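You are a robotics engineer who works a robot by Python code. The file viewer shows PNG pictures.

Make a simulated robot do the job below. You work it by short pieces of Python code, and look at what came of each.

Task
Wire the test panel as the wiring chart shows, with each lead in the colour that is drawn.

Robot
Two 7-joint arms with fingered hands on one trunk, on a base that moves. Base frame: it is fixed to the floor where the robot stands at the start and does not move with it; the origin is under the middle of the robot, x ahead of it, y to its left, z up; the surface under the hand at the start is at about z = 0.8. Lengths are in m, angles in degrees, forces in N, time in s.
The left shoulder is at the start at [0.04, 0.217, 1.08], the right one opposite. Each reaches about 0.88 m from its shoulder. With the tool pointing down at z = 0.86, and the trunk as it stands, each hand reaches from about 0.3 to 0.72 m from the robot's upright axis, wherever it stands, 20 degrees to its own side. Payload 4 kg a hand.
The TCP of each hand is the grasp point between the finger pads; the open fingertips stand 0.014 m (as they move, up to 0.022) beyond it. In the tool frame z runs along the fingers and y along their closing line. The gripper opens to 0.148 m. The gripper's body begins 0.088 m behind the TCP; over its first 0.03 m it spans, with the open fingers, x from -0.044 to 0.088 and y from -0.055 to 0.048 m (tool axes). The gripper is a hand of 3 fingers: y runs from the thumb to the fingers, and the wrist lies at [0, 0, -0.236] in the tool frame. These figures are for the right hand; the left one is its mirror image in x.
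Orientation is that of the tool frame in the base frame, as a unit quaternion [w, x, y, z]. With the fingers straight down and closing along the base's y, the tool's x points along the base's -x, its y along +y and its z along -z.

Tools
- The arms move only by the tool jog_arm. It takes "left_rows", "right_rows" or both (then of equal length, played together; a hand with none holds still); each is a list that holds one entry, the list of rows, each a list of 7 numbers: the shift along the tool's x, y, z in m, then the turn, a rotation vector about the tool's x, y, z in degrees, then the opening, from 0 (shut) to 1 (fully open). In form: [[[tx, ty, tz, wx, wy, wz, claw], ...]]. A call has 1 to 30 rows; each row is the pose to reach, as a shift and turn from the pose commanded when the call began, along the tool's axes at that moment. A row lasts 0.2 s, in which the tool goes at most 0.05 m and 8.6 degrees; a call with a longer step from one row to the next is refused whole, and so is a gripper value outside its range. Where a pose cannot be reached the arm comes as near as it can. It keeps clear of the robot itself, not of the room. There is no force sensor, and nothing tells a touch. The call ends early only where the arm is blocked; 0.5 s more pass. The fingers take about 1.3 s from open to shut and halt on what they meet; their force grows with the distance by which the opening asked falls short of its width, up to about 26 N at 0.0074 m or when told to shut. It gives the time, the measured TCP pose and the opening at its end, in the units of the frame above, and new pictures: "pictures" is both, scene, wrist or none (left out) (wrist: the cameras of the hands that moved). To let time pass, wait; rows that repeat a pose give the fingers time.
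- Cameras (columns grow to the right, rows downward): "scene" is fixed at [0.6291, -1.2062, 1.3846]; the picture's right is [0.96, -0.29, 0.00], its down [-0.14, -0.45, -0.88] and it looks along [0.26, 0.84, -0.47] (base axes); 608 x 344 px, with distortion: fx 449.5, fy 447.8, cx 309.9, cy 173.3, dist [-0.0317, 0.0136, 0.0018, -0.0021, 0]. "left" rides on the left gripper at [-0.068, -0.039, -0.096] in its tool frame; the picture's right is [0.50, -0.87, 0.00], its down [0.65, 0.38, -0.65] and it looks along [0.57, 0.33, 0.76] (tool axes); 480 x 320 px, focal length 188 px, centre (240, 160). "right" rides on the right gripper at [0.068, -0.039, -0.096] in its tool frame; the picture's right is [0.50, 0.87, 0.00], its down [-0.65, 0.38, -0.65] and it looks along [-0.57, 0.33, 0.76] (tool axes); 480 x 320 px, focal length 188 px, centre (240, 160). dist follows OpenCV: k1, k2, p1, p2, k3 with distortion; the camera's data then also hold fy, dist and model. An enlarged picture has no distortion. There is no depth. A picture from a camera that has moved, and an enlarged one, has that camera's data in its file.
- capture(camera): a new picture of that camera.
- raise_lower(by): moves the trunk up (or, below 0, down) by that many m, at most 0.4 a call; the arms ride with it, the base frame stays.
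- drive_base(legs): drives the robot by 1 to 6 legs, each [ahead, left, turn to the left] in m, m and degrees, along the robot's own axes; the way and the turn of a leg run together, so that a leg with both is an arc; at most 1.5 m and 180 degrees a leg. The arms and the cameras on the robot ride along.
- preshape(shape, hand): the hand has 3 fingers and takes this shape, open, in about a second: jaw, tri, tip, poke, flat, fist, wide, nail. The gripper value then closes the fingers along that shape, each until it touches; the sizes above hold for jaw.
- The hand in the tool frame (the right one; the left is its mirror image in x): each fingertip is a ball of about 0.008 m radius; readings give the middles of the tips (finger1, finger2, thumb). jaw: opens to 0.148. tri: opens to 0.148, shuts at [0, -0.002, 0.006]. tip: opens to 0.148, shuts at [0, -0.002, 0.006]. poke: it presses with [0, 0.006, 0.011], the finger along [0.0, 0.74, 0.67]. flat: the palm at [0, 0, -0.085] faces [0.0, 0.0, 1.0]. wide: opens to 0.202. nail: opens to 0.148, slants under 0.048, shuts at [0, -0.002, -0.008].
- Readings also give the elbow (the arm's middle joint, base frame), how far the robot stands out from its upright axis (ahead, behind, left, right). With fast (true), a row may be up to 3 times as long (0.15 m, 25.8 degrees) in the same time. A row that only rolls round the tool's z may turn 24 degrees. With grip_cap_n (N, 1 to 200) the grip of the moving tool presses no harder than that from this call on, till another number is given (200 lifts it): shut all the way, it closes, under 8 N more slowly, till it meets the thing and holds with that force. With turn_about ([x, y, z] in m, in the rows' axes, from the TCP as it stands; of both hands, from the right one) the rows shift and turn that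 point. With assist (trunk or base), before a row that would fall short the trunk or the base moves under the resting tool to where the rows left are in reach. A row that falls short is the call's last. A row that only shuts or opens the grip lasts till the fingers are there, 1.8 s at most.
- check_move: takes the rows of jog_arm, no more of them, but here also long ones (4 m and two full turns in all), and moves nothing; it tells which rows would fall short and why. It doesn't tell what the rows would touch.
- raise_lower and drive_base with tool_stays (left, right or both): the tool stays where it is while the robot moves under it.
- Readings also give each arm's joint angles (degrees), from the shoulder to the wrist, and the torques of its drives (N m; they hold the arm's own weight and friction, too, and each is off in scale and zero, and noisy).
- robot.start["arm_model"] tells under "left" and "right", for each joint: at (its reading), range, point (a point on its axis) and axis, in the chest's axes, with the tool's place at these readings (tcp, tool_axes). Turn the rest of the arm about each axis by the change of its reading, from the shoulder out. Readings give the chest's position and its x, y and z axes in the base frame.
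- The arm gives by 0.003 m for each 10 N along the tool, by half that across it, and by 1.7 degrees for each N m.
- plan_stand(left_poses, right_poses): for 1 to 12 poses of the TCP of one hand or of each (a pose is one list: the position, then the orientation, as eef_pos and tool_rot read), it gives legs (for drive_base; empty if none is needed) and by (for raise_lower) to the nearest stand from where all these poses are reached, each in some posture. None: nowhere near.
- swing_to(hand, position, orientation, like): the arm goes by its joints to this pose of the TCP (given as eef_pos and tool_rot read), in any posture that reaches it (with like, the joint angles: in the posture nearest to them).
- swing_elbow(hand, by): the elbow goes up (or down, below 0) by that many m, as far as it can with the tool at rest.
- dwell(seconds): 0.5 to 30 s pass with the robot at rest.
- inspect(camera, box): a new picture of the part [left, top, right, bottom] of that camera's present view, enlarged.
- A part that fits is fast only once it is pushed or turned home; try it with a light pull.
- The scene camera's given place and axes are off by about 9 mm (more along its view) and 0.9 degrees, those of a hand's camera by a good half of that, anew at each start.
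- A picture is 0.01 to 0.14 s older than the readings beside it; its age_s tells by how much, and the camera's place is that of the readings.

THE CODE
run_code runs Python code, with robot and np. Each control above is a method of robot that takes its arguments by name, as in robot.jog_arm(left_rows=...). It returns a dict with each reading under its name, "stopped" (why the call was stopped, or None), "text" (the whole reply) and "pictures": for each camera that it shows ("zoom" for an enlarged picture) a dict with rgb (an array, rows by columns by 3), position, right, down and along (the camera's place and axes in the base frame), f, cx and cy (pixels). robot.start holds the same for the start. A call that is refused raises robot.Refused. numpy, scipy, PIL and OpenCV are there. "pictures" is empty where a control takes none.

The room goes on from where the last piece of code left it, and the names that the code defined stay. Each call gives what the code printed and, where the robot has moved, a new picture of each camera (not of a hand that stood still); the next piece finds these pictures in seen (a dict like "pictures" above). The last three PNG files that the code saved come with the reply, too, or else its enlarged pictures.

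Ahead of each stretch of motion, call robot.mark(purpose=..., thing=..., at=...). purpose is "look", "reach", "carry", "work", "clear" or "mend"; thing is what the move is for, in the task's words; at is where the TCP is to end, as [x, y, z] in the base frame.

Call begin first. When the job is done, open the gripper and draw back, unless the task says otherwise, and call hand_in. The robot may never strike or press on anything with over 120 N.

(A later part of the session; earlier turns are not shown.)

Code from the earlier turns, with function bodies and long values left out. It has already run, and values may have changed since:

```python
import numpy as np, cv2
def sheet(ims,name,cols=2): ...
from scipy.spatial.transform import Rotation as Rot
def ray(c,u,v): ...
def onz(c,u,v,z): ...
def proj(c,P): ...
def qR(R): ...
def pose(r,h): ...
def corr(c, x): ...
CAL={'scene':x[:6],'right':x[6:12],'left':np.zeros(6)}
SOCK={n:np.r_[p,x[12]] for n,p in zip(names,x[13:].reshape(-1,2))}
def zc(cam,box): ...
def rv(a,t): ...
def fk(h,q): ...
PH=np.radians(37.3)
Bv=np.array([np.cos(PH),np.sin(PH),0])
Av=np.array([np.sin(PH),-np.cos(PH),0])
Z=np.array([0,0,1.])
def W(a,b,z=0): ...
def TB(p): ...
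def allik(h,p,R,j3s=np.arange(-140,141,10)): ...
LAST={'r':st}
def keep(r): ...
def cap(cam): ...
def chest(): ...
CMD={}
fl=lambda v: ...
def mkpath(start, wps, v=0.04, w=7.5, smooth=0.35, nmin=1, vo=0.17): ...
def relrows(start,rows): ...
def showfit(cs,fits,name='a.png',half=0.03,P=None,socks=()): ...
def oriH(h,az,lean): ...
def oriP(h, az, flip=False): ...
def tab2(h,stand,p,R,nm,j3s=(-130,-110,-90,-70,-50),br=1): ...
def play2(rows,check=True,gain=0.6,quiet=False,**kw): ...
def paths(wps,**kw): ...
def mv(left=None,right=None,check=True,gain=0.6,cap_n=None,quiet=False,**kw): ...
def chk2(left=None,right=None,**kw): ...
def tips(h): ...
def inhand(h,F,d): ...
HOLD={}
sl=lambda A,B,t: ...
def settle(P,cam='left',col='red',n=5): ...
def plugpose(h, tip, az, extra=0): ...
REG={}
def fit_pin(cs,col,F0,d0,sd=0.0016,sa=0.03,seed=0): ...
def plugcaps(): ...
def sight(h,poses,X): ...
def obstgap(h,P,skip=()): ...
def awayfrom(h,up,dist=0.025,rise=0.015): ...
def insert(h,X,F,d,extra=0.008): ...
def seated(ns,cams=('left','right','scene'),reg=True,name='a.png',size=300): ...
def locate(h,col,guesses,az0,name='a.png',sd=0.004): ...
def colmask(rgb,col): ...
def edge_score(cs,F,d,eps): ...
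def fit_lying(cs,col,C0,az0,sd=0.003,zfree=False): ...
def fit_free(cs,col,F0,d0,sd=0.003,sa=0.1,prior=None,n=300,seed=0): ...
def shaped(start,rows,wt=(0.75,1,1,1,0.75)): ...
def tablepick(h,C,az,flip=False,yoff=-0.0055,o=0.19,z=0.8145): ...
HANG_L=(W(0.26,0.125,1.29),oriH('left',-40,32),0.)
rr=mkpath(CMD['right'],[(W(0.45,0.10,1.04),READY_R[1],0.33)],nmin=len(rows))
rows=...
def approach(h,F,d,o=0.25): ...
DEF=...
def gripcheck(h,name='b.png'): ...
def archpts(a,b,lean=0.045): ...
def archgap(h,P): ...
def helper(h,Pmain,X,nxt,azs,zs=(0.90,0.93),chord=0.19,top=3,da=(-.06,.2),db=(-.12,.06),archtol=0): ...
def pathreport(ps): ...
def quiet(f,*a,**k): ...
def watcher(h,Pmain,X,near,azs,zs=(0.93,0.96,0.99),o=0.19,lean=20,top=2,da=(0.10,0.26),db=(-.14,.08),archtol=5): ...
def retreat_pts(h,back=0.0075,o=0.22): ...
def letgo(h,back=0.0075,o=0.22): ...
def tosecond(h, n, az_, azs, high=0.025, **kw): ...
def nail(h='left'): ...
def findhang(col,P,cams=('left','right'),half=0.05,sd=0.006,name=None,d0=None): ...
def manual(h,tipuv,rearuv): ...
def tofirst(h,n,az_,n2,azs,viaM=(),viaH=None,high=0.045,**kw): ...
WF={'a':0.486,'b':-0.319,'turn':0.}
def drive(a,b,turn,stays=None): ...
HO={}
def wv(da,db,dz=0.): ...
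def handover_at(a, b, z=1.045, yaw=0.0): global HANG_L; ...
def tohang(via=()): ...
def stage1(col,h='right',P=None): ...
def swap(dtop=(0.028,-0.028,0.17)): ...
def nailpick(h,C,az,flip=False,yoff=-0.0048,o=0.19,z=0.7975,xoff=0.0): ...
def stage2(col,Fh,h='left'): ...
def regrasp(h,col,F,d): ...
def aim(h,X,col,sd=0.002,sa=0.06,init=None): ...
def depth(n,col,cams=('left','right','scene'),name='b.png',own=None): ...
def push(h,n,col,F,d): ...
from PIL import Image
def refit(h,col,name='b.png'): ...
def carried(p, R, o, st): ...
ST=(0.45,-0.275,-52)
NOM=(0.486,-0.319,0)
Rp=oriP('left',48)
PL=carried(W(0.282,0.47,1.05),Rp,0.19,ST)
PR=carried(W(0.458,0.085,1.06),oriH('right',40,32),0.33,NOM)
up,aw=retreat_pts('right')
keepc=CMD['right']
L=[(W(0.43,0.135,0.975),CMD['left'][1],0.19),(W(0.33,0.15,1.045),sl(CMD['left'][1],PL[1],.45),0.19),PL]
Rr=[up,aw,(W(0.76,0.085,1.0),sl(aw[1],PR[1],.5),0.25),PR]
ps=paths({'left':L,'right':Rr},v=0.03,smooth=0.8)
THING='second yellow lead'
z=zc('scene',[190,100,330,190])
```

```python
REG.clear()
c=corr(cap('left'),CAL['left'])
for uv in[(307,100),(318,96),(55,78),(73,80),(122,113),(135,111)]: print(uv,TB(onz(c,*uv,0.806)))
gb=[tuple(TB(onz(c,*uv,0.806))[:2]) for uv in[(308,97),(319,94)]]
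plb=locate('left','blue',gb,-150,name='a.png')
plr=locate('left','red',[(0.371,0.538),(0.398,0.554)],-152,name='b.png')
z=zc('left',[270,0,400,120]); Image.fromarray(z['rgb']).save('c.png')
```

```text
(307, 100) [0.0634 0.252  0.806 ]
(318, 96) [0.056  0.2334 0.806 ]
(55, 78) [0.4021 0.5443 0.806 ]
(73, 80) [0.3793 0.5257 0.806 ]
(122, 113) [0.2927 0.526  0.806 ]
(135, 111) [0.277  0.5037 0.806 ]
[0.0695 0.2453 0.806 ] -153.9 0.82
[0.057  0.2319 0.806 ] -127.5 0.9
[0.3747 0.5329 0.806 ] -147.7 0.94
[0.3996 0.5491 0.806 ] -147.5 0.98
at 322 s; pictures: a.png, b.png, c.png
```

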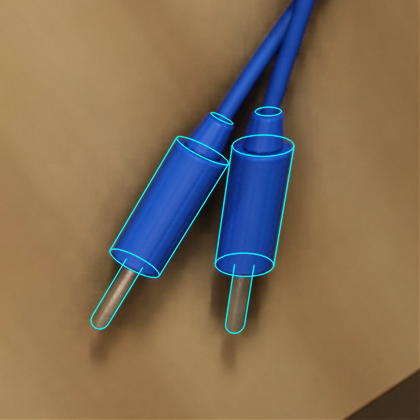

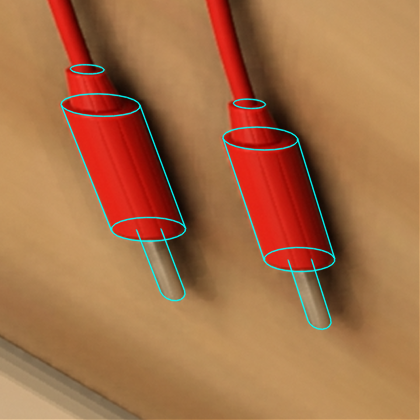

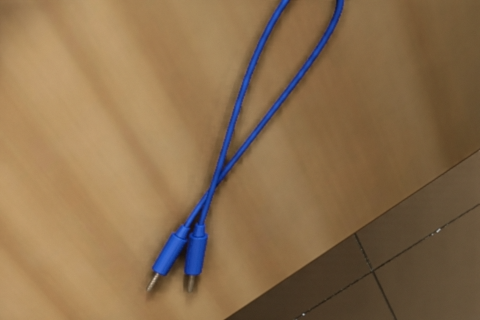

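```python
r=drive(*ST); print(TB(r['left_elbow']),TB(r['right_elbow']))
pl=locate('left','yellow',[(0.277,0.5037),(0.2927,0.526)],48)
chk2(left=[(W(0.277,0.503,0.865),Rp,0.19),(W(0.277,0.503,0.795),Rp,0.19)])
```

```text
t 324.7 stand [  0.449  -0.282 -51.3  ] [0.281  0.4646 1.0486] [ 0.7495 -0.0078  1.0612] chest z 1.2004
[0.1475 0.2137 1.2552] [ 0.953  -0.2876  1.2198]
[0.2781 0.5044 0.806 ] 47.8 1.06
[0.2982 0.5263 0.806 ] 47.8 1.04
left hand would fall short: row 7, 8 (row 7: joint 1 at its end (1 is at the shoulder); short by 0.029 m and 0.0 degrees; another posture of the arm reaches the last pose; with assist the robot looks for a place from which the rows are in reach)
at 325 s; pictures: scene, right, left, a.png
```

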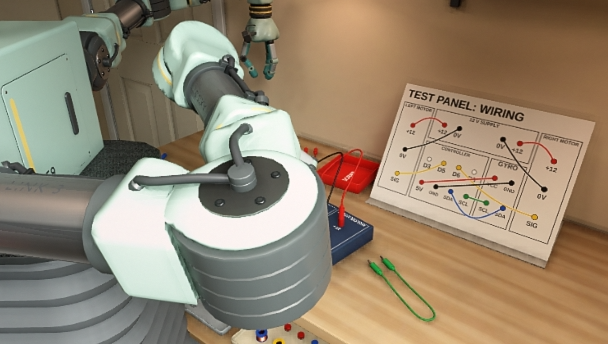

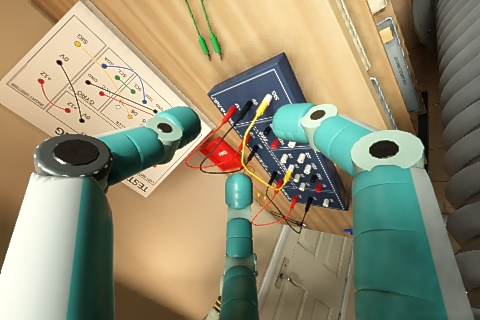

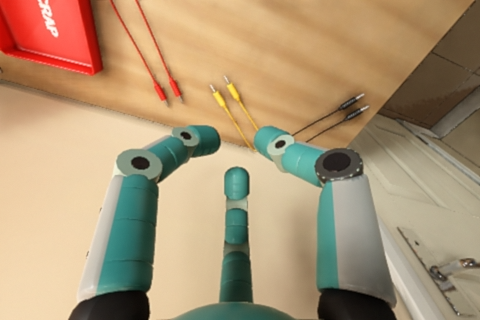

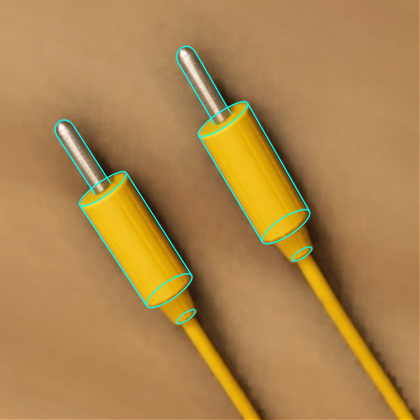

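```python
for z in(0.93,0.865,0.7975):
    print(z)
    C,Rc=chest()
    for q,e,w in allik('left',Rc.T@(W(0.278,0.503,z)-C),Rc.T@Rp,(-110,-90,-70,-50,-30,-10,10)):
        if q[5]>0: print(np.round(q).astype(int),TB(C+Rc@e).round(3))
```

```text
0.93
[ 100   82 -110   58 -113   98  135] [0.181 0.244 1.202]
[  84   82  -90   58 -119  102  133] [0.18  0.243 1.191]
[  68   82  -70   58 -125  106  131] [0.179 0.242 1.18 ]
[-66 138 -50  58  18  69  93] [0.37  0.269 1.288]
[  54   81  -50   58 -133  110  129] [0.18  0.241 1.167]
[-53 128 -30  58 -18  63 115] [0.303 0.263 1.306]
[  41   78  -30   58 -143  117  125] [0.184 0.241 1.148]
[-46 117 -10  58 -54  69 131] [0.242 0.255 1.29 ]
[  33   73  -10   58 -162  128  116] [0.195 0.24  1.12 ]
[-45 107  10  58 -81  80 137] [0.206 0.25  1.258]
[ 33  63  10  58 165 146  95] [0.226 0.241 1.083]
0.865
[  87   79 -110   54 -101   84  138] [0.195 0.25  1.184]
[  73   80  -90   54 -109   89  137] [0.191 0.247 1.171]
[  58   79  -70   54 -116   93  136] [0.189 0.245 1.159]
[  45   78  -50   54 -125   98  133] [0.188 0.242 1.143]
[  34   75  -30   54 -136  105  129] [0.19  0.239 1.123]
[-62 119 -10  54 -35  59 126] [0.273 0.27  1.255]
[  28   69  -10   54 -154  115  121] [0.2   0.235 1.094]
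[-62 111  10  54 -63  66 135] [0.234 0.263 1.236]
[ 28  61  10  54 177 129 106] [0.226 0.232 1.059]
0.7975
[  74   74 -110   47  -88   73  137] [0.222 0.257 1.154]
[ 62  75 -90  47 -98  78 137] [0.215 0.253 1.141]
[  51   74  -70   47 -109   83  135] [0.211 0.248 1.126]
[  40   72  -50   47 -120   89  133] [0.209 0.243 1.11 ]
[  32   69  -30   47 -135   96  129] [0.211 0.238 1.089]
[  27   64  -10   47 -153  105  122] [0.22  0.231 1.063]
[  27   56   10   47 -178  116  111] [0.242 0.226 1.036]
at 325 s; pictures: none, as the robot has not moved
```

```python
C,Rc=chest(); q0=np.array(LAST['r']['left_joint angles']); tgt=W(0.278,0.50,0.95)
sol=[q for q,e,w in allik('left',Rc.T@(tgt-C),Rc.T@Rp,(-50,)) if q[5]>0 and q[0]>0][0]; print(sol.round())
for t in np.linspace(0,1,7):
    o=fk('left',q0+t*(sol-q0)); print(TB(C+Rc@o[0]).round(3))
```

```text
[  56.   82.  -50.   60. -135.  114.  128.]
[0.276 0.461 1.051]
[0.257 0.466 1.031]
[0.246 0.471 1.009]
[0.244 0.475 0.987]
[0.25  0.481 0.969]
[0.262 0.489 0.956]
[0.278 0.5   0.95 ]
at 325 s; pictures: none, as the robot has not moved
```

```python
nail()
r=keep(robot.swing_to(hand='left',position=fl(tgt),orientation=fl(qR(Rp)),like=fl(sol))); CMD['left']=[*pose(r,'left'),1.0]; print(r['t'],TB(r['left_eef_pos']),np.round(r['left_joint angles']))
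mv([(W(0.278,0.504,0.865),Rp,0.2)],v=0.02,vo=0.13,cap_n=200)
REG.clear(); pl=locate('left','yellow',[(0.2781,0.5044),(0.2982,0.5263)],47.8)
```

```text
328.9 [0.2774 0.5002 0.9507] [  48.   82.  -41.   60. -136.  114.  128.]
L t 331.0 [0.2783 0.5041 0.8657] err [0.3 0.1 0.7] [-0.2  0.3 -0.1] gap 0.0441 q [38, 77, -39, 54, -129, 100, 131]
[0.2777 0.5055 0.806 ] 47.6 1.05
[0.2977 0.5274 0.806 ] 48.4 0.83
at 331 s; pictures: scene, left, a.png
```

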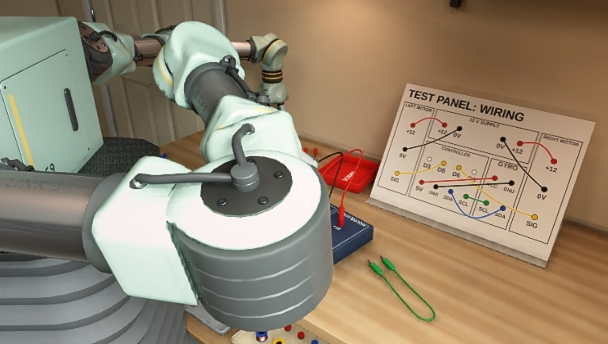

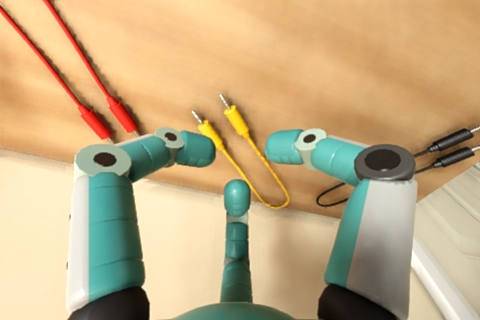

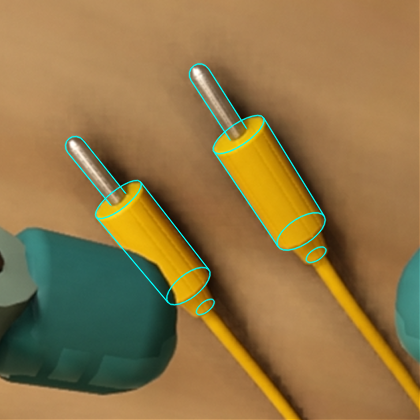

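```python
okp=nailpick('left',pl[0][0],47.8,xoff=0.001); print(okp)
```

```text
L t 333.0 [0.2788 0.5096 0.7992] err [-1.3 -0.1  1.7] [-0.2  0.2  0.1] gap 0.0294 q [37, 69, -39, 42, -129, 93, 128]
[[-18.8, 10.5, -9.7], [18.5, 12.1, -8.8], [0.2, -22.5, -8.3]]
L t 333.8 [0.279  0.5092 0.7998] err [-1.1 -0.5  2.3] [-0.1  0.1  0.1] gap 0.0178 q [37, 69, -39, 42, -129, 93, 128]
[[-13.5, 8.1, -8.5], [13.2, 7.9, -8.2], [-0.3, -16.8, -8.4]]
L t 335.2 [0.2806 0.5101 0.8319] err [0.5 0.4 0.4] [-0.1  0.1  0.1] gap 0.0152 q [38, 73, -40, 48, -129, 97, 129]
[[-12.8, 6.9, -9.6], [11.6, 7.6, -8.0], [-0.3, -16.8, -8.4]] separation 24.1
True
at 335 s; pictures: scene, left
```

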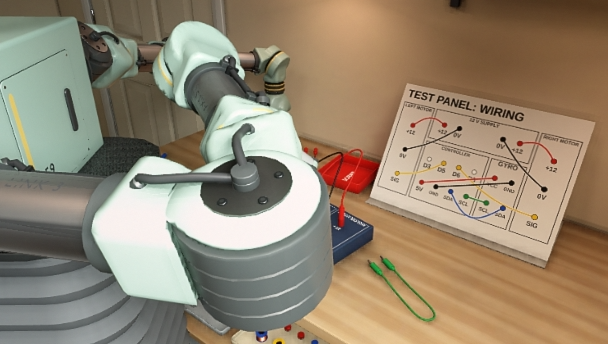

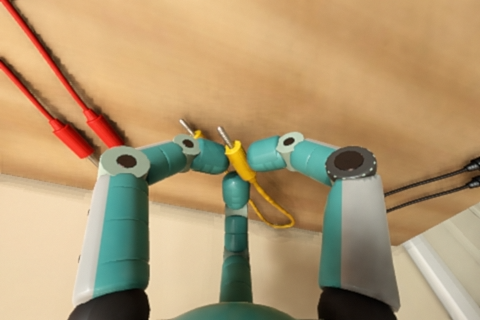

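```python
handover_at(0.33,0.135,1.06,0)
def lift(via,end):
    R0_=CMD['left'][1]; via=[(W(*v[:3]),sl(R0_,end[1],v[3]),0.) for v in via]
    rows=shaped(tuple(CMD['left']),mkpath(CMD['left'],via+[end],v=0.037,smooth=1.0)); pathreport({'left':rows})
    robot.mark(purpose='carry',thing=THING,at=fl(HANG_L[0])); play2({'left':rows}); t=np.array(tips('left')); print(t.tolist()); assert t[:2,1].mean()-t[2,1]>20
lift([(0.285,0.497,0.97,0.12),(0.305,0.47,1.12,0.35),(0.355,0.40,1.29,0.75)],(W(0.385,0.29,1.32),HANG_L[1],0.))
```

```text
left post gap 1000 arches {'red1': 99}
Traceback (most recent call last):
  File "code148", line 6, in <module>
    lift([(0.285,0.497,0.97,0.12),(0.305,0.47,1.12,0.35),(0.355,0.40,1.29,0.75)],(W(0.385,0.29,1.32),HANG_L[1],0.))
    ~~~~^^^^^^^^^^^^^^^^^^^^^^^^^^^^^^^^^^^^^^^^^^^^^^^^^^^^^^^^^^^^^^^^^^^^^^^^^^^^^^^^^^^^^^^^^^^^^^^^^^^^^^^^^^^
  File "code148", line 5, in lift
    robot.mark(purpose='carry',thing=THING,at=fl(HANG_L[0])); play2({'left':rows}); t=np.array(tips('left')); print(t.tolist()); assert t[:2,1].mean()-t[2,1]>20
                                                              ~~~~~^^^^^^^^^^^^^^^
  File "code41", line 11, in play2
    if not t.startswith('every row'): raise RuntimeError(t)
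                                      ^^^^^^^^^^^^^^^^^^^^^
RuntimeError: left hand would fall short: row 19, 20, 21, 22, 23, 24 (row 19: joint 1, 5, 6 at its end (1 is at the shoulder); short by 0.026 m and 7.0 degrees; another posture of the arm reaches the last pose; with assist the robot looks for a place from which the rows are in reach)
left fingertips at the last pose, as now bent (base frame): [[0.747, -0.171, 1.318], [0.764, -0.184, 1.328], [0.767, -0.157, 1.33]]
at 335 s; pictures: scene
```

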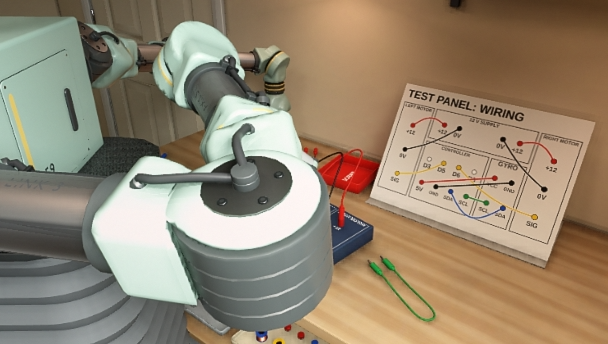

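```python
C,Rc=chest(); R0_=CMD['left'][1]
def fam(p,R,j3s=(-90,-70,-50,-30,-10,10),st=None,h='left'):
    if st is None: C,Rc=chest()
    else: C=W(st[0],st[1],st[3] if len(st)>3 else 1.2); Rc=rv(Z,PH+np.radians(st[2]))
    for q,e,w in allik(h,Rc.T@(p-C),Rc.T@R,j3s):
        if q[5]>0 and q[1]<92: print('   ',np.round(q).astype(int),TB(C+Rc@e).round(2))
for v in[(0.285,0.497,0.97,0.12),(0.305,0.47,1.12,0.35),(0.355,0.40,1.29,0.75),(0.385,0.29,1.32,1.0),(0.45,0.30,1.32,1.0)]:
    print(v); fam(W(*v[:3]),sl(R0_,HANG_L[1],v[3]))
```

```text
(0.285, 0.497, 0.97, 0.12)
    [  90   86  -90   69 -127  105  125] [0.16 0.23 1.2 ]
    [  72   86  -70   69 -129  107  124] [0.16 0.23 1.2 ]
    [  55   86  -50   69 -133  110  122] [0.16 0.23 1.19]
    [  39   84  -30   69 -139  114  119] [0.16 0.23 1.18]
    [  27   79  -10   69 -152  123  113] [0.17 0.23 1.15]
    [ 27  68  10  69 172 146  89] [0.2  0.23 1.1 ]
(0.305, 0.47, 1.12, 0.35)
    [ 117   88  -90   83 -154  137   88] [0.15 0.22 1.22]
    [  98   88  -70   83 -156  139   86] [0.15 0.22 1.22]
    [  79   88  -50   83 -159  141   85] [0.15 0.22 1.22]
    [  61   87  -30   83 -163  145   81] [0.15 0.23 1.21]
    [  47   83  -10   83 -179  156   70] [0.16 0.23 1.19]
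(0.355, 0.4, 1.29, 0.75)
(0.385, 0.29, 1.32, 1.0)
(0.45, 0.3, 1.32, 1.0)
    [ 148   74  -90  109 -145  154   40] [0.18 0.23 1.31]
at 335 s; pictures: none, as the robot has not moved
```

```python
for p,az,ln in[((0.42,0.28,1.30),-60,40),((0.44,0.26,1.30),-60,35),((0.40,0.25,1.30),-70,40)]:
    print(p,az,ln)
    for st in[None,(0.468,-0.30,-26),NOM]:
        print('  stand',st); fam(W(*p),oriH('left',az,ln),(-70,-50,-30),st)
print('mid'); 
for p,az,ln in[((0.32,0.46,1.12),0,20),((0.37,0.41,1.26),-30,35),((0.38,0.40,1.28),-45,40)]:
    print(p,az,ln); fam(W(*p),oriH('left',az,ln),(-70,-50,-30))
```

```text
(0.42, 0.28, 1.3) -60 40
  stand None
    [ 134   87  -70  115 -129  141   30] [0.14 0.22 1.24]
    [ 116   86  -50  115 -132  144   28] [0.14 0.22 1.24]
    [  98   85  -30  115 -137  150   24] [0.15 0.23 1.24]
  stand (0.468, -0.3, -26)
    [ 115   61  -70   99 -111  109   36] [0.09 0.12 1.3 ]
    [ 102   57  -50   99 -125  123   30] [0.12 0.14 1.27]
    [  92   49  -30   99 -149  147   15] [0.16 0.17 1.24]
  stand (0.486, -0.319, 0)
    [ 110   26  -70   70 -105  100   20] [0.13 0.03 1.33]
    [ 101   22  -50   70 -128  117   14] [0.16 0.05 1.29]
    [  94   14  -30   70 -158  139   -2] [0.2  0.07 1.25]
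(0.44, 0.26, 1.3) -60 35
  stand None
    [ 134   82  -70  116 -131  147   32] [0.16 0.23 1.27]
    [ 116   80  -50  116 -140  157   25] [0.18 0.23 1.26]
  stand (0.468, -0.3, -26)
    [ 117   56  -70   99 -114  116   38] [0.12 0.13 1.31]
    [ 104   52  -50   99 -131  133   29] [0.15 0.16 1.28]
    [  94   43  -30   99 -169  168    1] [0.19 0.18 1.25]
  stand (0.486, -0.319, 0)
    [ 111   23  -70   71 -109  106   22] [0.15 0.04 1.34]
    [ 102   18  -50   71 -134  125   13] [0.18 0.06 1.3 ]
    [  95   10  -30   71 -169  151   -7] [0.22 0.07 1.26]
(0.4, 0.25, 1.3) -70 40
  stand None
    [ 139   90  -70  115 -123  145   21] [0.13 0.21 1.23]
    [ 119   90  -50  115 -123  145   21] [0.13 0.21 1.23]
    [  99   90  -30  115 -124  145   20] [0.13 0.21 1.23]
  stand (0.468, -0.3, -26)
    [ 117   65  -70  100 -103  110   26] [0.07 0.11 1.29]
    [ 103   61  -50  100 -115  123   22] [0.09 0.13 1.26]
    [  92   54  -30  100 -136  143   11] [0.13 0.16 1.24]
  stand (0.486, -0.319, 0)
    [110  30 -70  72 -99 104   9] [0.11 0.02 1.32]
    [ 101   26  -50   72 -121  120    4] [0.13 0.05 1.28]
    [  94   18  -30   72 -152  143  -11] [0.17 0.07 1.25]
mid
(0.32, 0.46, 1.12) 0 20
    [  96   91  -70   94 -153  131   62] [0.13 0.21 1.22]
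    [  76   91  -50   94 -151  130   63] [0.13 0.21 1.22]
(0.37, 0.41, 1.26) -30 35
    [ 122   88  -70  103 -156  144   32] [0.14 0.22 1.24]
    [ 103   87  -50  103 -159  147   30] [0.15 0.22 1.23]
    [  84   86  -30  103 -164  152   25] [0.15 0.23 1.23]
(0.38, 0.4, 1.28) -45 40
    [ 125   89  -70  101 -142  134   25] [0.13 0.21 1.23]
    [ 105   89  -50  101 -142  135   25] [0.13 0.21 1.23]
    [  86   89  -30  101 -143  136   24] [0.14 0.22 1.23]
at 335 s; pictures: none, as the robot has not moved
```

```python
S2=(0.37,-0.28,-28); handover_at(0.42,0.155,1.07,-28)
E1=(W(0.31,0.475,1.10),sl(R0_,HANG_L[1],0.22),0.)
for st in(None,(0.41,-0.28,-40),S2): print(st); fam(E1[0],E1[1],(-70,-50,-30),st)
for v in[(0.32,0.43,1.22,0.5),(0.335,0.32,1.31,0.85)]:
    print(v); fam(W(*v[:3]),sl(R0_,HANG_L[1],v[3]),(-70,-50,-30),S2)
print('hang',TB(HANG_L[0])); fam(HANG_L[0],HANG_L[1],(-70,-50,-30),S2)
print('LSIG'); fam(*plugpose('left',SOCK['LSIG']+0.03*Z,-30),(-70,-50,-30),S2)
print('D5'); fam(*plugpose('right',SOCK['D5']-0.02*Z,20),(-90,-70),S2,'right')
print('standby'); fam(HO['P']+wv(0.128,-0.055),oriH('right',40+HO['yaw'],32),(-90,-70),S2,'right')
print('regrip'); fam(HO['P']+wv(-0.01,0.003,-0.05),oriH('left',-45+HO['yaw'],32),(-70,-50),S2)
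print(TB(carried(CMD['right'][0],CMD['right'][1],0,ST)[0]))
```

```text
None
    [  95   87  -70   78 -151  136   96] [0.16 0.23 1.22]
    [  77   86  -50   78 -155  139   93] [0.16 0.23 1.21]
    [  60   84  -30   78 -163  145   88] [0.16 0.23 1.2 ]
(0.41, -0.28, -40)
    [  94   63  -70   68 -152  134   99] [0.15 0.23 1.23]
    [  84   60  -50   68 -173  148   86] [0.16 0.24 1.2 ]
(0.37, -0.28, -28)
    [  95   38  -70   50 -153  129   98] [0.16 0.22 1.24]
    [  89   34  -50   50 -178  142   85] [0.18 0.22 1.21]
    [ 83  29 -30  50 149 158  65] [0.2  0.22 1.19]
(0.32, 0.43, 1.22, 0.5)
    [ 106   45  -70   68 -147  133   68] [0.11 0.2  1.29]
    [  97   41  -50   68 -175  152   50] [0.13 0.21 1.26]
(0.335, 0.32, 1.31, 0.85)
    [ 117   52  -70   87 -125  129   37] [0.05 0.17 1.32]
    [ 106   48  -50   87 -149  150   23] [0.08 0.19 1.29]
hang [0.3521 0.1594 1.315 ]
    [ 127   57  -70  113 -102  119   48] [0.02 0.14 1.34]
    [ 113   52  -50  113 -117  136   43] [0.05 0.17 1.31]
LSIG
    [  65   57  -70  137 -156  118   93] [0.04 0.17 1.12]
    [  50   52  -50  137 -170  137   75] [0.05 0.16 1.06]
D5
    [  76   -3  -90   84 -142   92   73] [ 0.7  -0.02  1.11]
    [  61   -5  -70   84 -168  115   52] [ 0.67 -0.04  1.04]
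standby
    [ 107   18  -90  140 -136   93  120] [ 0.81 -0.09  1.31]
    [  87   14  -70  140 -153  125   96] [ 0.8  -0.06  1.2 ]
regrip
    [  77   60  -70  140 -130   88   69] [0.02 0.18 1.17]
    [  62   55  -50  140 -137  103   59] [0.04 0.17 1.11]
[ 0.7451 -0.0115  1.0612]
at 335 s; pictures: none, as the robot has not moved
```

```python
S2=(0.37,-0.292,-28); handover_at(0.43,0.16,1.08,-28)
E1=(W(0.30,0.49,1.02),sl(R0_,HANG_L[1],0.2),0.)
for st in(None,S2): print(st); fam(E1[0],E1[1],(-70,-50,-30),st)
lift([],E1)
assert LAST['r']['left_joint angles'][1]<88.5
r=drive(*S2,stays='left'); print(np.round(r['left_joint angles']),tips('left'))
```

```text
None
    [  80   89  -70   76 -134  113  111] [0.15 0.22 1.21]
    [  61   88  -50   76 -135  114  110] [0.15 0.22 1.21]
    [  42   88  -30   76 -137  115  109] [0.15 0.22 1.2 ]
(0.37, -0.292, -28)
    [  89   35  -70   40 -147  115  102] [0.18 0.21 1.21]
    [  83   33  -50   40 -169  124   94] [0.19 0.21 1.18]
    [ 79  28 -30  40 167 133  83] [0.21 0.21 1.17]
left post gap 1000 arches {'red1': 98}
L t 337.7 [0.2996 0.4897 1.0179] err [-0.4 -0.3 -2.1] [-0.3 -0.2 -0.3] gap 0.0152 q [46, 90, -36, 77, -133, 112, 111]
[[-12.8, 6.9, -9.6], [11.6, 7.6, -8.0], [-0.3, -16.8, -8.4]]
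Traceback (most recent call last):
  File "code152", line 5, in <module>
    assert LAST['r']['left_joint angles'][1]<88.5
           ^^^^^^^^^^^^^^^^^^^^^^^^^^^^^^^^^^^^^^
AssertionError
at 338 s; pictures: scene, left
```

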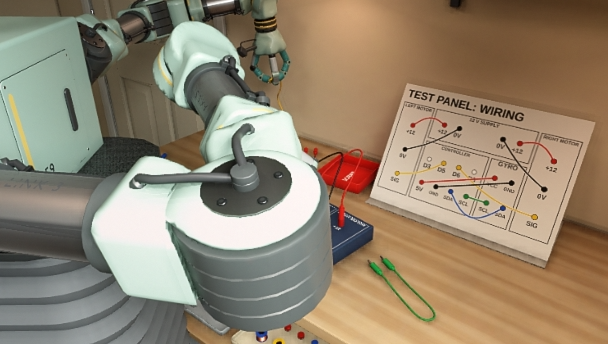

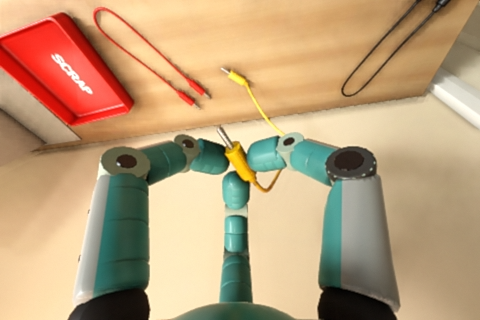

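```python
r=drive(*S2,stays='left'); print(np.round(r['left_joint angles']),tips('left'))
```

```text
t 345.4 stand [  0.375  -0.293 -28.9  ] [0.3054 0.4896 1.0183] [0.5426 0.078  1.0614] chest z 1.2049
[  82.   37.  -53.   48. -164.  125.   98.] [[-11.5, 7.2, -8.7], [11.6, 7.6, -8.0], [0.3, -16.3, -8.7]]
at 345 s; pictures: scene, right, left
```

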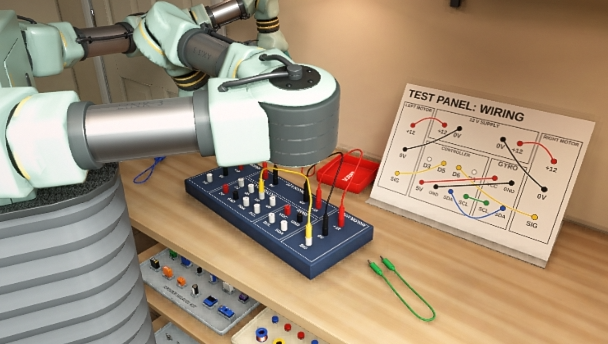

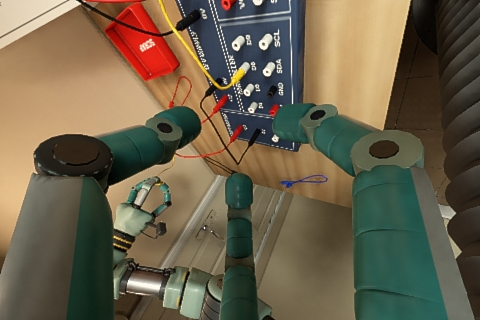

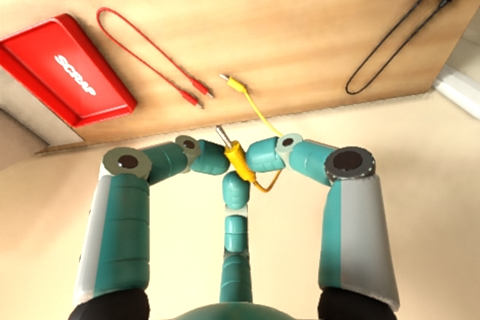

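```python
tohang([(0.312,0.468,1.12,0.28),(0.325,0.41,1.26,0.65),(0.342,0.30,1.33,0.92)])
print(settle(HO['P'],'right','yellow'))
F,d,s=findhang('yellow',HO['P'],sd=0.008,name='a.png')
```

```text
left post gap 1000 arches {'red1': 137}
right post gap 1000 arches {'black1': 179, 'black2': 174, 'yel1': 143}
rows 24 min gap 0.203 chord 0.311 0.477
STOPPED stopped in row 10 (left hand): the arm was blocked; the commanded pose is now the measured one
L t 348.6 [0.3106 0.4561 1.1034] err [ -51.5  291.8 -221.6] [-13.7  19.3  76.3] gap 0.0144 q [90, 49, -68, 71, -143, 118, 80]
R t 348.6 [0.5343 0.0696 1.0635] err [ 17.1  18.3 -16.5] [-0.1  0.2 -0.6] gap 0.0482 q [88, 19, -79, 136, -150, 110, 99]
Traceback (most recent call last):
  File "code154", line 1, in <module>
    tohang([(0.312,0.468,1.12,0.28),(0.325,0.41,1.26,0.65),(0.342,0.30,1.33,0.92)])
    ~~~~~~^^^^^^^^^^^^^^^^^^^^^^^^^^^^^^^^^^^^^^^^^^^^^^^^^^^^^^^^^^^^^^^^^^^^^^^^^
  File "code100", line 12, in tohang
    ps={'left':rows,'right':rr}; pathreport(ps); robot.mark(purpose='carry',thing=THING,at=fl(HANG_L[0])); play2(ps); t=np.array(tips('left')); print(t.tolist()); assert t[:2,1].mean()-t[2,1]>20
                                                                                                           ~~~~~^^^^
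  File "code41", line 17, in play2
    if r.get('stopped'): raise RuntimeError(r['stopped'])
                         ^^^^^^^^^^^^^^^^^^^^^^^^^^^^^^^^
RuntimeError: stopped in row 10 (left hand): the arm was blocked; the commanded pose is now the measured one
at 349 s; pictures: scene, right, left
```

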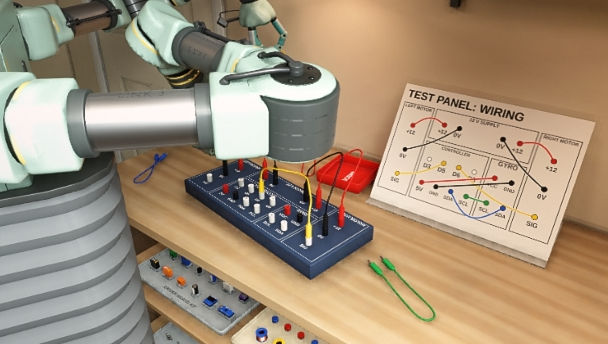

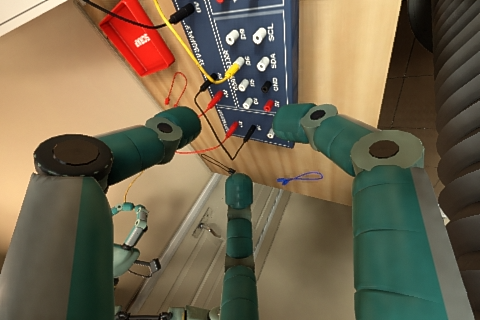

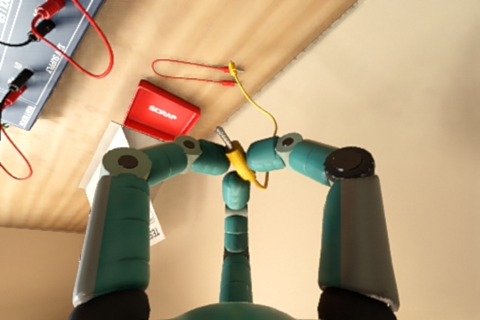

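```python
r=LAST['r']; print(r['text'][:900])
for h in('left','right'): CMD[h]=[*pose(r,h),CMD[h][2]]
CMD['left'][2]=0.; CMD['right'][2]=0.33
C,Rc=chest(); o=fk('left',np.array(r['left_joint angles'])); print([TB(C+Rc@p).round(3).tolist() for p in o[2]])
im=cap('right')['rgb']; Image.fromarray(cv2.resize(im,None,fx=2,fy=2,interpolation=cv2.INTER_CUBIC)).save('a.png')
z=zc('scene',[150,0,608,120]); Image.fromarray(z['rgb']).save('b.png')
print(robot.start['pictures'].keys())
sheet([cv2.resize(robot.start['pictures'][k]['rgb'],(608,400)) for k in robot.start['pictures']],'c.png',cols=2)
```

```text
t: 348.6
left_eef_pos: [0.8537, -0.0115, 1.1034]
left_tool_rot: [-0.001, 0.976, 0.167, 0.137]
left_finger_gap: 0.0144
left_shape: nail
left_fingertips: [[-0.0115, 0.0072, -0.0087], [0.0116, 0.0076, -0.008], [-0.0004, -0.016, -0.0079]]
left_joint angles: [90.3, 48.8, -68.2, 70.8, -143.3, 118.1, 80.2]
left_joint torques: [15.7, 0.49, 6.25, 1.44, -0.05, -0.47, 0.0]
left_elbow: [0.5242, -0.0003, 1.2388]
right_eef_pos: [0.6818, -0.4237, 1.0635]
right_tool_rot: [0.27, -0.61, 0.744, 0.045]
right_finger_gap: 0.0482
right_shape: tip
right_fingertips: [[0.0278, 0.0171, 0.0058], [-0.0279, 0.0162, 0.0068], [0.0, -0.0333, 0.0056]]
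right_joint angles: [88.4, 19.3, -79.0, 136.1, -150.0, 109.7, 99.0]
right_joint torques: [13.96, -0.09, 6.77, -0.39, -0.32, -0.28, 0.04]
right_elbow: [0.7317, -0.7613, 1.2223]
left joints allow a turn about the tool's z of: [260.0, -100.0]
right joints allow a turn about th
[[0.26, -0.184, 1.225], [0.199, -0.15, 1.225], [0.161, -0.047, 1.225], [0.1, 0.202, 1.237], [0.145, 0.28, 1.265], [0.279, 0.395, 1.332], [0.286, 0.408, 1.279]]
dict_keys(['scene', 'right', 'left'])
at 350 s; pictures: a.png, b.png, c.png
```

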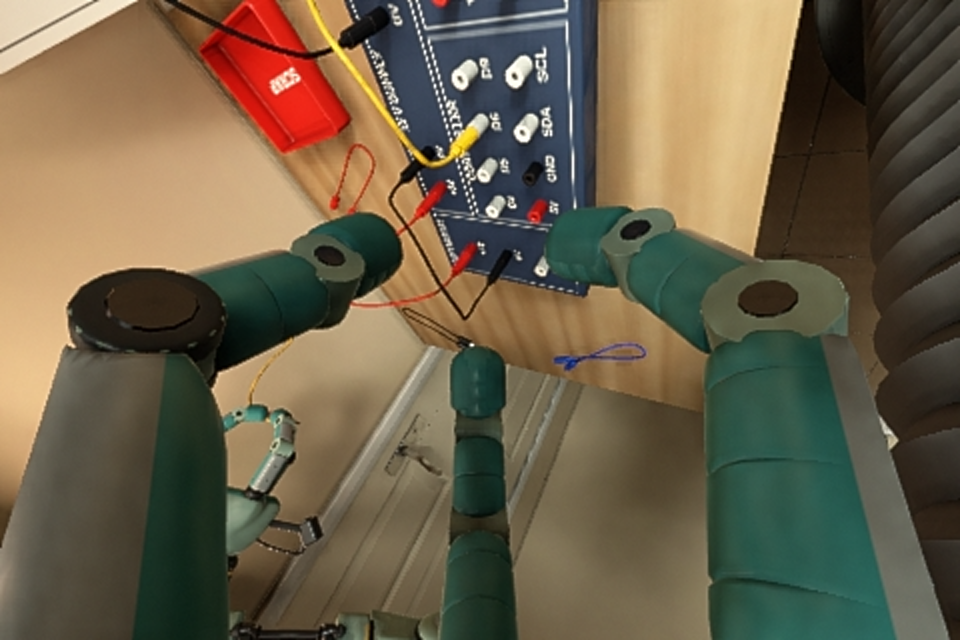

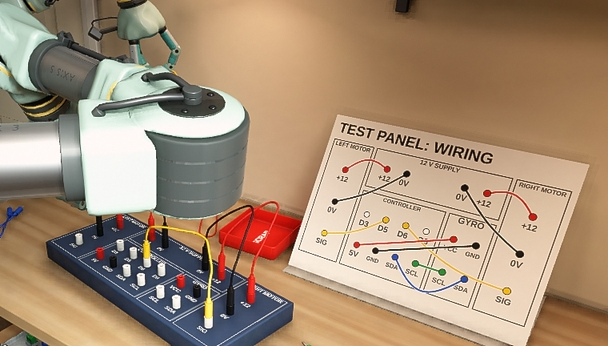

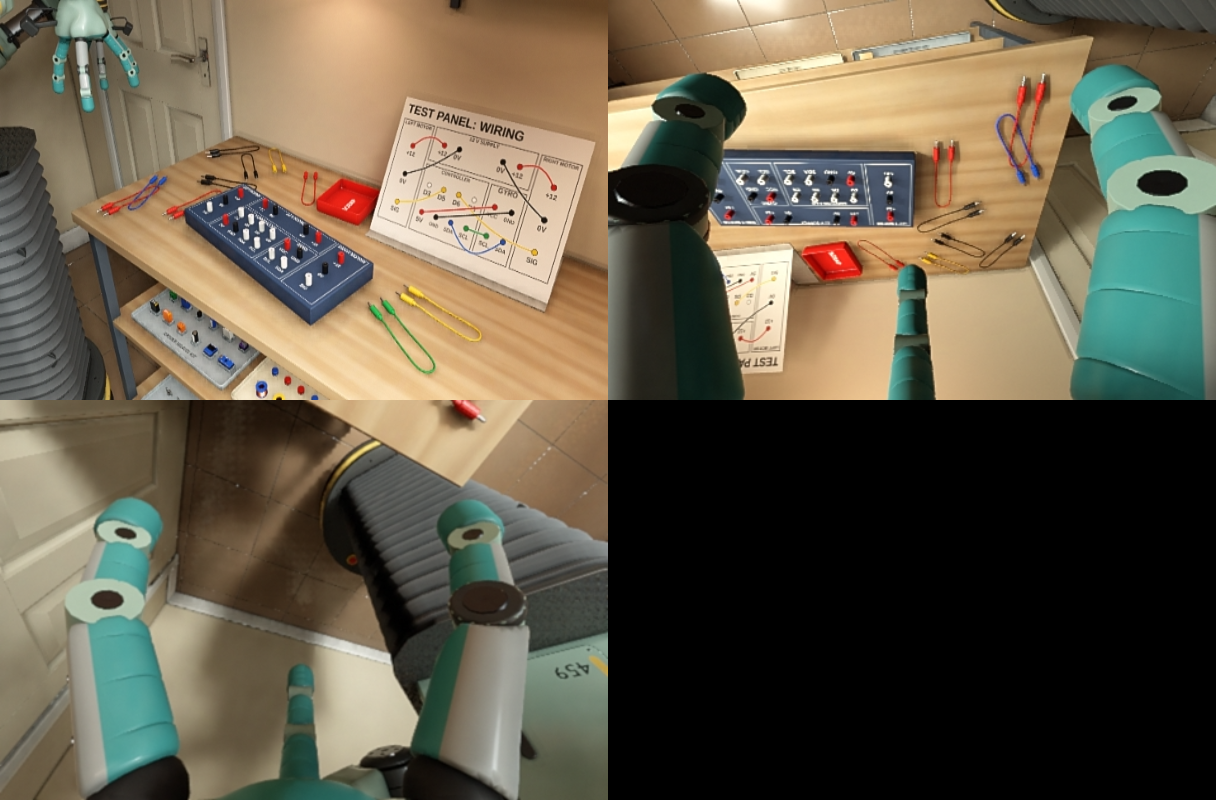

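```python
c=corr(cap('scene'),CAL['scene']) if 'scene' in CAL else cap('scene')
for uv in[(455,8),(500,1),(590,12)]:
    d_=ray(c,*uv); t=(0.63-TB(c['position'])[1])/(d_@Bv); print(uv,TB(c['position']+t*d_).round(3))
def wristtop(P):
    w=TB(P[0]-0.236*P[1][:,2]); return w
def shelfgap(rows):
    # shelf taken as b>0.33, z>1.40; wrist as a ball of 0.06
    return round(min(np.hypot(max(0.33-w[1],0),max(1.40-w[2],0))-0.06 for w in map(wristtop,rows)),3)
R0_=CMD['left'][1]
via=[(W(*v[:3]),sl(R0_,HANG_L[1],v[3]),0.) for v in[(0.225,0.35,1.115,0.45),(0.205,0.285,1.2,0.7),(0.23,0.215,1.31,0.9)]]
rows=shaped(tuple(CMD['left']),mkpath(CMD['left'],via+[HANG_L],v=0.033,smooth=0.8))
rr=mkpath(CMD['right'],[(HO['P']+wv(0.128,-0.055),oriH('right',40+HO['yaw'],32),0.33)],nmin=len(rows)); ps={'left':rows,'right':rr}; pathreport(ps); print(shelfgap(rows))
print([wristtop(P).round(2).tolist() for P in rows[::2]])
print(robot.check_move(**{k+'_rows':[relrows(CMD[k],v)] for k,v in ps.items()})['text'].split('\n')[0])
```

```text
Traceback (most recent call last):
  File "code156", line 3, in <module>
    d_=ray(c,*uv); t=(0.63-TB(c['position'])[1])/(d_@Bv); print(uv,TB(c['position']+t*d_).round(3))
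                                                                                    ~^~~
ValueError: operands could not be broadcast together with shapes (2,) (2,3)
at 350 s; pictures: none, as the robot has not moved
```

```python
for uv in[(455,8),(500,1),(590,12)]:
    d_=onz(c,*uv,1.0)-c['position']; t=(0.63-TB(c['position'])[1])/(d_@Bv); print(uv,TB(c['position']+t*d_).round(3))
def wristtop(P):
    w=TB(P[0]-0.236*P[1][:,2]); return w
def shelfgap(rows):
    # shelf taken as b>0.33, z>1.40; wrist as a ball of 0.06
    return round(min(np.hypot(max(0.33-w[1],0),max(1.40-w[2],0))-0.06 for w in map(wristtop,rows)),3)
R0_=CMD['left'][1]
via=[(W(*v[:3]),sl(R0_,HANG_L[1],v[3]),0.) for v in[(0.225,0.35,1.115,0.45),(0.205,0.285,1.2,0.7),(0.23,0.215,1.31,0.9)]]
rows=shaped(tuple(CMD['left']),mkpath(CMD['left'],via+[HANG_L],v=0.033,smooth=0.8))
rr=mkpath(CMD['right'],[(HO['P']+wv(0.128,-0.055),oriH('right',40+HO['yaw'],32),0.33)],nmin=len(rows)); ps={'left':rows,'right':rr}; pathreport(ps); print(shelfgap(rows))
print([wristtop(P).round(2).tolist() for P in rows[::2]])
print(robot.check_move(**{k+'_rows':[relrows(CMD[k],v)] for k,v in ps.items()})['text'].split('\n')[0])
```

```text
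(455, 8) [0.74  0.63  1.244]
(500, 1) [0.838 0.63  1.269]
(590, 12) [1.017 0.63  1.264]
left post gap 1000 arches {'red1': 154}
right post gap 1000 arches {'black1': 183, 'black2': 185, 'yel1': 152}
rows 22 min gap 0.203 chord 0.311 0.448
0.009
[[0.28, 0.4, 1.33], [0.26, 0.38, 1.33], [0.22, 0.34, 1.33], [0.17, 0.29, 1.34], [0.14, 0.25, 1.37], [0.12, 0.22, 1.41], [0.12, 0.19, 1.46], [0.14, 0.16, 1.5], [0.18, 0.14, 1.52], [0.22, 0.13, 1.52], [0.24, 0.12, 1.52]]
every row is in reach
at 350 s; pictures: scene
```

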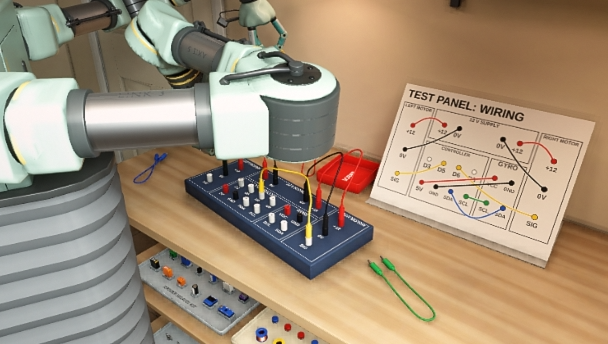

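```python
robot.mark(purpose='carry',thing=THING,at=fl(HANG_L[0])); play2(ps); print(tips('left'))
print(settle(HO['P'],'right','yellow'))
F,d,s=findhang('yellow',HO['P'],sd=0.008,name='a.png')
```

```text
L t 354.9 [0.3621 0.1625 1.325 ] err [-0.  -1.9 -0. ] [-0.1  0.1  0.1] gap 0.0143 q [110, 53, -49, 115, -118, 135, 44]
R t 354.9 [0.5188 0.0504 1.0811] err [ 1.6 -1.   1.1] [-0.   0.1 -0.2] gap 0.0482 q [91, 17, -77, 139, -148, 114, 102]
[[-11.5, 7.2, -8.7], [12.2, 6.7, -8.4], [-0.4, -16.0, -7.9]]
1
hang [0.4296 0.1539 1.0666] [ 2.7 -0.7] score [1.7  1.63] spread 0.6
at 356 s; pictures: scene, right, left, a.png
```

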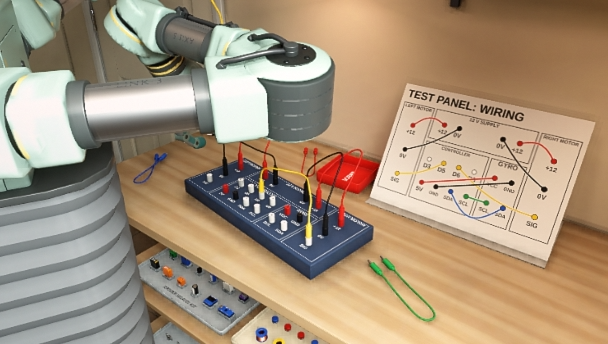

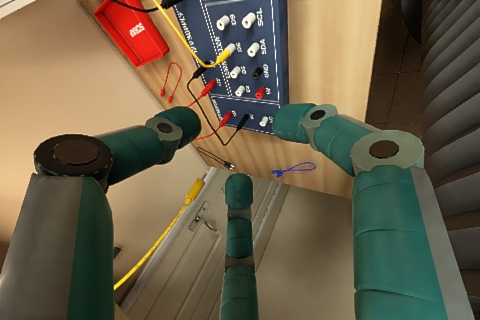

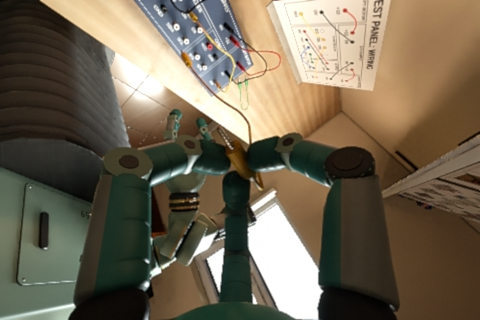

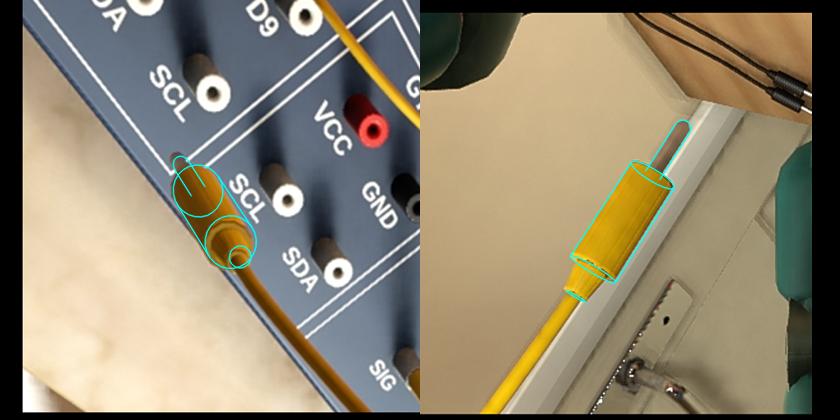

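```python
z=zc('left',[360,110,480,260]); zz=corr(z,CAL['left'])
Image.fromarray(cv2.resize((255*(z['rgb']/255.)**0.7).astype(np.uint8),None,fx=2,fy=2,interpolation=cv2.INTER_CUBIC)).save('a.png'); print(TB(zz['position']),z['rgb'].shape)
SHELFZ=zz
```

```text
[0.2462 0.2039 1.3848] (320, 480, 3)
at 356 s; pictures: a.png
```

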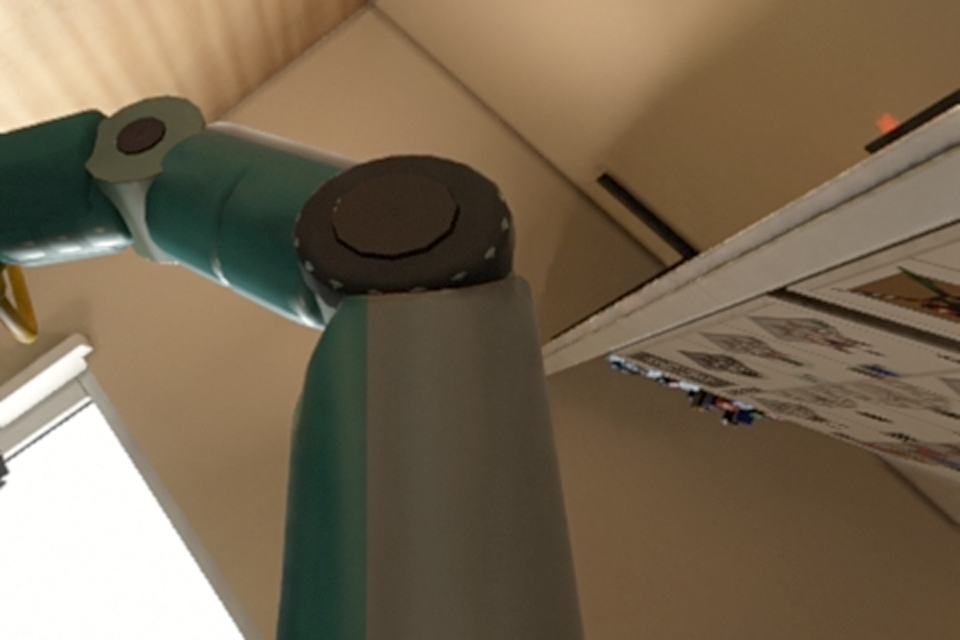

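```python
for uv in[(274,171),(480,52),(480,72),(480,103),(274,186),(301,89),(347,128)]:
    d_=zz['along']+(uv[0]-zz['cx'])/zz['f']*zz['right']+(uv[1]-zz['cy'])/zz['f']*zz['down']; print(uv,'da/db %.2f dz/db %.3f'%((d_@Av)/(d_@Bv),d_[2]/(d_@Bv)))
stage1('yellow')
```

```text
(274, 171) da/db 5.80 dz/db 0.004
(480, 52) da/db 1.83 dz/db 0.015
(480, 72) da/db 1.92 dz/db 0.066
(480, 103) da/db 2.07 dz/db 0.153
(274, 186) da/db 6.54 dz/db 0.151
(301, 89) da/db 3.16 dz/db -0.314
(347, 128) da/db 3.15 dz/db 0.007
hang [0.4298 0.1538 1.0667] [ 3.2 -0.9] score [1.66 1.7 ] spread 0.1
R t 358.7 [0.4294 0.152  1.0888] err [-1.4  0.7 -1. ] [-0.   0.1 -0.1] gap 0.038 q [93, 0, -80, 113, -148, 107, 98]
hang [0.4294 0.1503 1.069 ] [ 5.  -4.1] score [0.93 0.92] spread 0.3
right F [10.1  6.3 15.9] d [0.56 0.24 0.8 ] axis at tips [3.2 3.3 6. ] grip from front 12.4 tilt from vertical [ 5.  -4.1]
Traceback (most recent call last):
  File "code160", line 3, in <module>
    stage1('yellow')
    ~~~~~~^^^^^^^^^^
  File "code100", line 17, in stage1
    F2,d2,s=findhang(col,F-0.013*d,sd=0.003,d0=d); c,g=inhand(h,F2,d2); assert s>1.1 and np.linalg.norm(c[:2])<0.009
                                                                               ^^^^^^^^^^^^^^^^^^^^^^^^^^^^^^^^^^^^^
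AssertionError
at 359 s; pictures: scene, right, a.png
```

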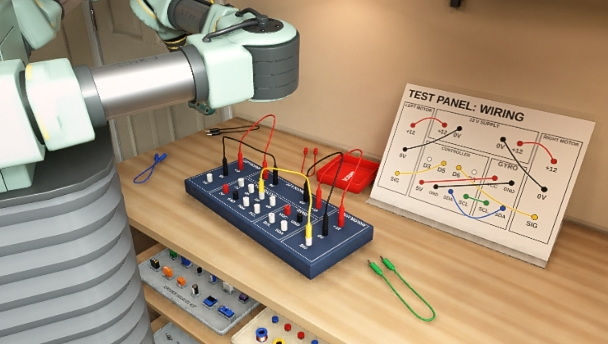

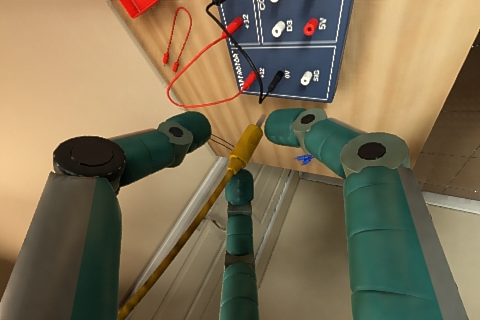

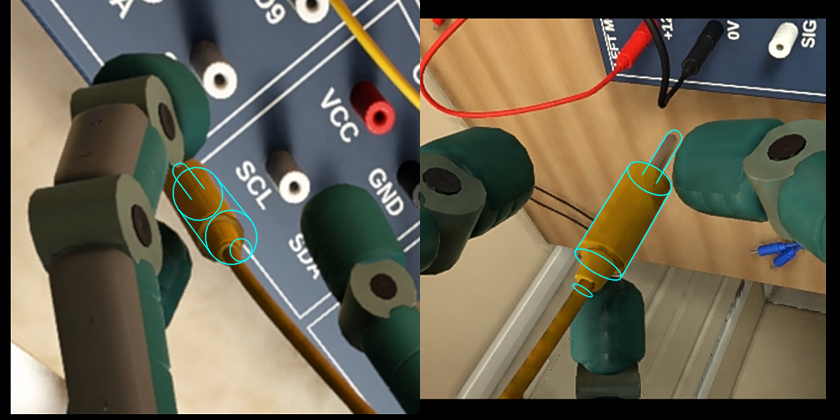

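```python
def shelfgap(rows):
    return round(min(np.hypot(max(0.34-w[1],0),max(1.385-w[2],0))-0.06 for w in map(wristtop,rows)),3)
_,F2,d2=LAST['hang']; print(settle(F2,'right','yellow'))
F2,d2,s=findhang('yellow',F2-0.013*d2,sd=0.003,d0=d2,name='a.png'); c,g=inhand('right',F2,d2)
```

```text
1
hang [0.4297 0.1501 1.0692] [ 5.7 -4.6] score [0.89 0.89] spread 0.0
right F [10.3  6.1 15.6] d [0.57 0.23 0.79] axis at tips [3.4 3.3 6. ] grip from front 12.2 tilt from vertical [ 5.7 -4.6]
at 359 s; pictures: a.png
```

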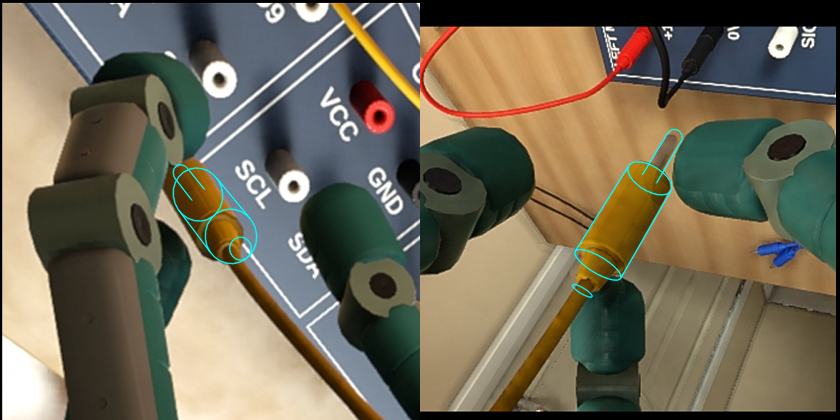

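```python
vs=LAST['hang'][0]; F1=W(0.4298,0.1538,1.0667); d1=-Z+np.radians(3.2)*Av+np.radians(-0.9)*Bv; d1/=np.linalg.norm(d1)
showfit(vs,[(F1,d1)],'a.png',0.05,F1-0.01*d1)
sheet([np.dstack([(255*colmask(c['rgb'],'yellow')).astype(np.uint8)]*3) for c in vs],'b.png',cols=2)
for c in vs:
    u,v=proj(c,F1-0.013*d1)[0].astype(int); print(c['cam'],c['rgb'][v,u-24:u+25:6].tolist(),c['rgb'][v-60,u-60].tolist())
```

```text
left [[105, 62, 3], [128, 79, 8], [140, 86, 5], [159, 99, 5], [173, 108, 6], [181, 128, 76], [118, 129, 147], [116, 130, 147], [116, 130, 145]] [124, 126, 100]
right [[159, 118, 77], [174, 127, 61], [166, 111, 11], [153, 103, 4], [149, 101, 6], [146, 100, 6], [138, 92, 4], [131, 89, 3], [122, 83, 3]] [179, 133, 79]
at 359 s; pictures: a.png, b.png
```

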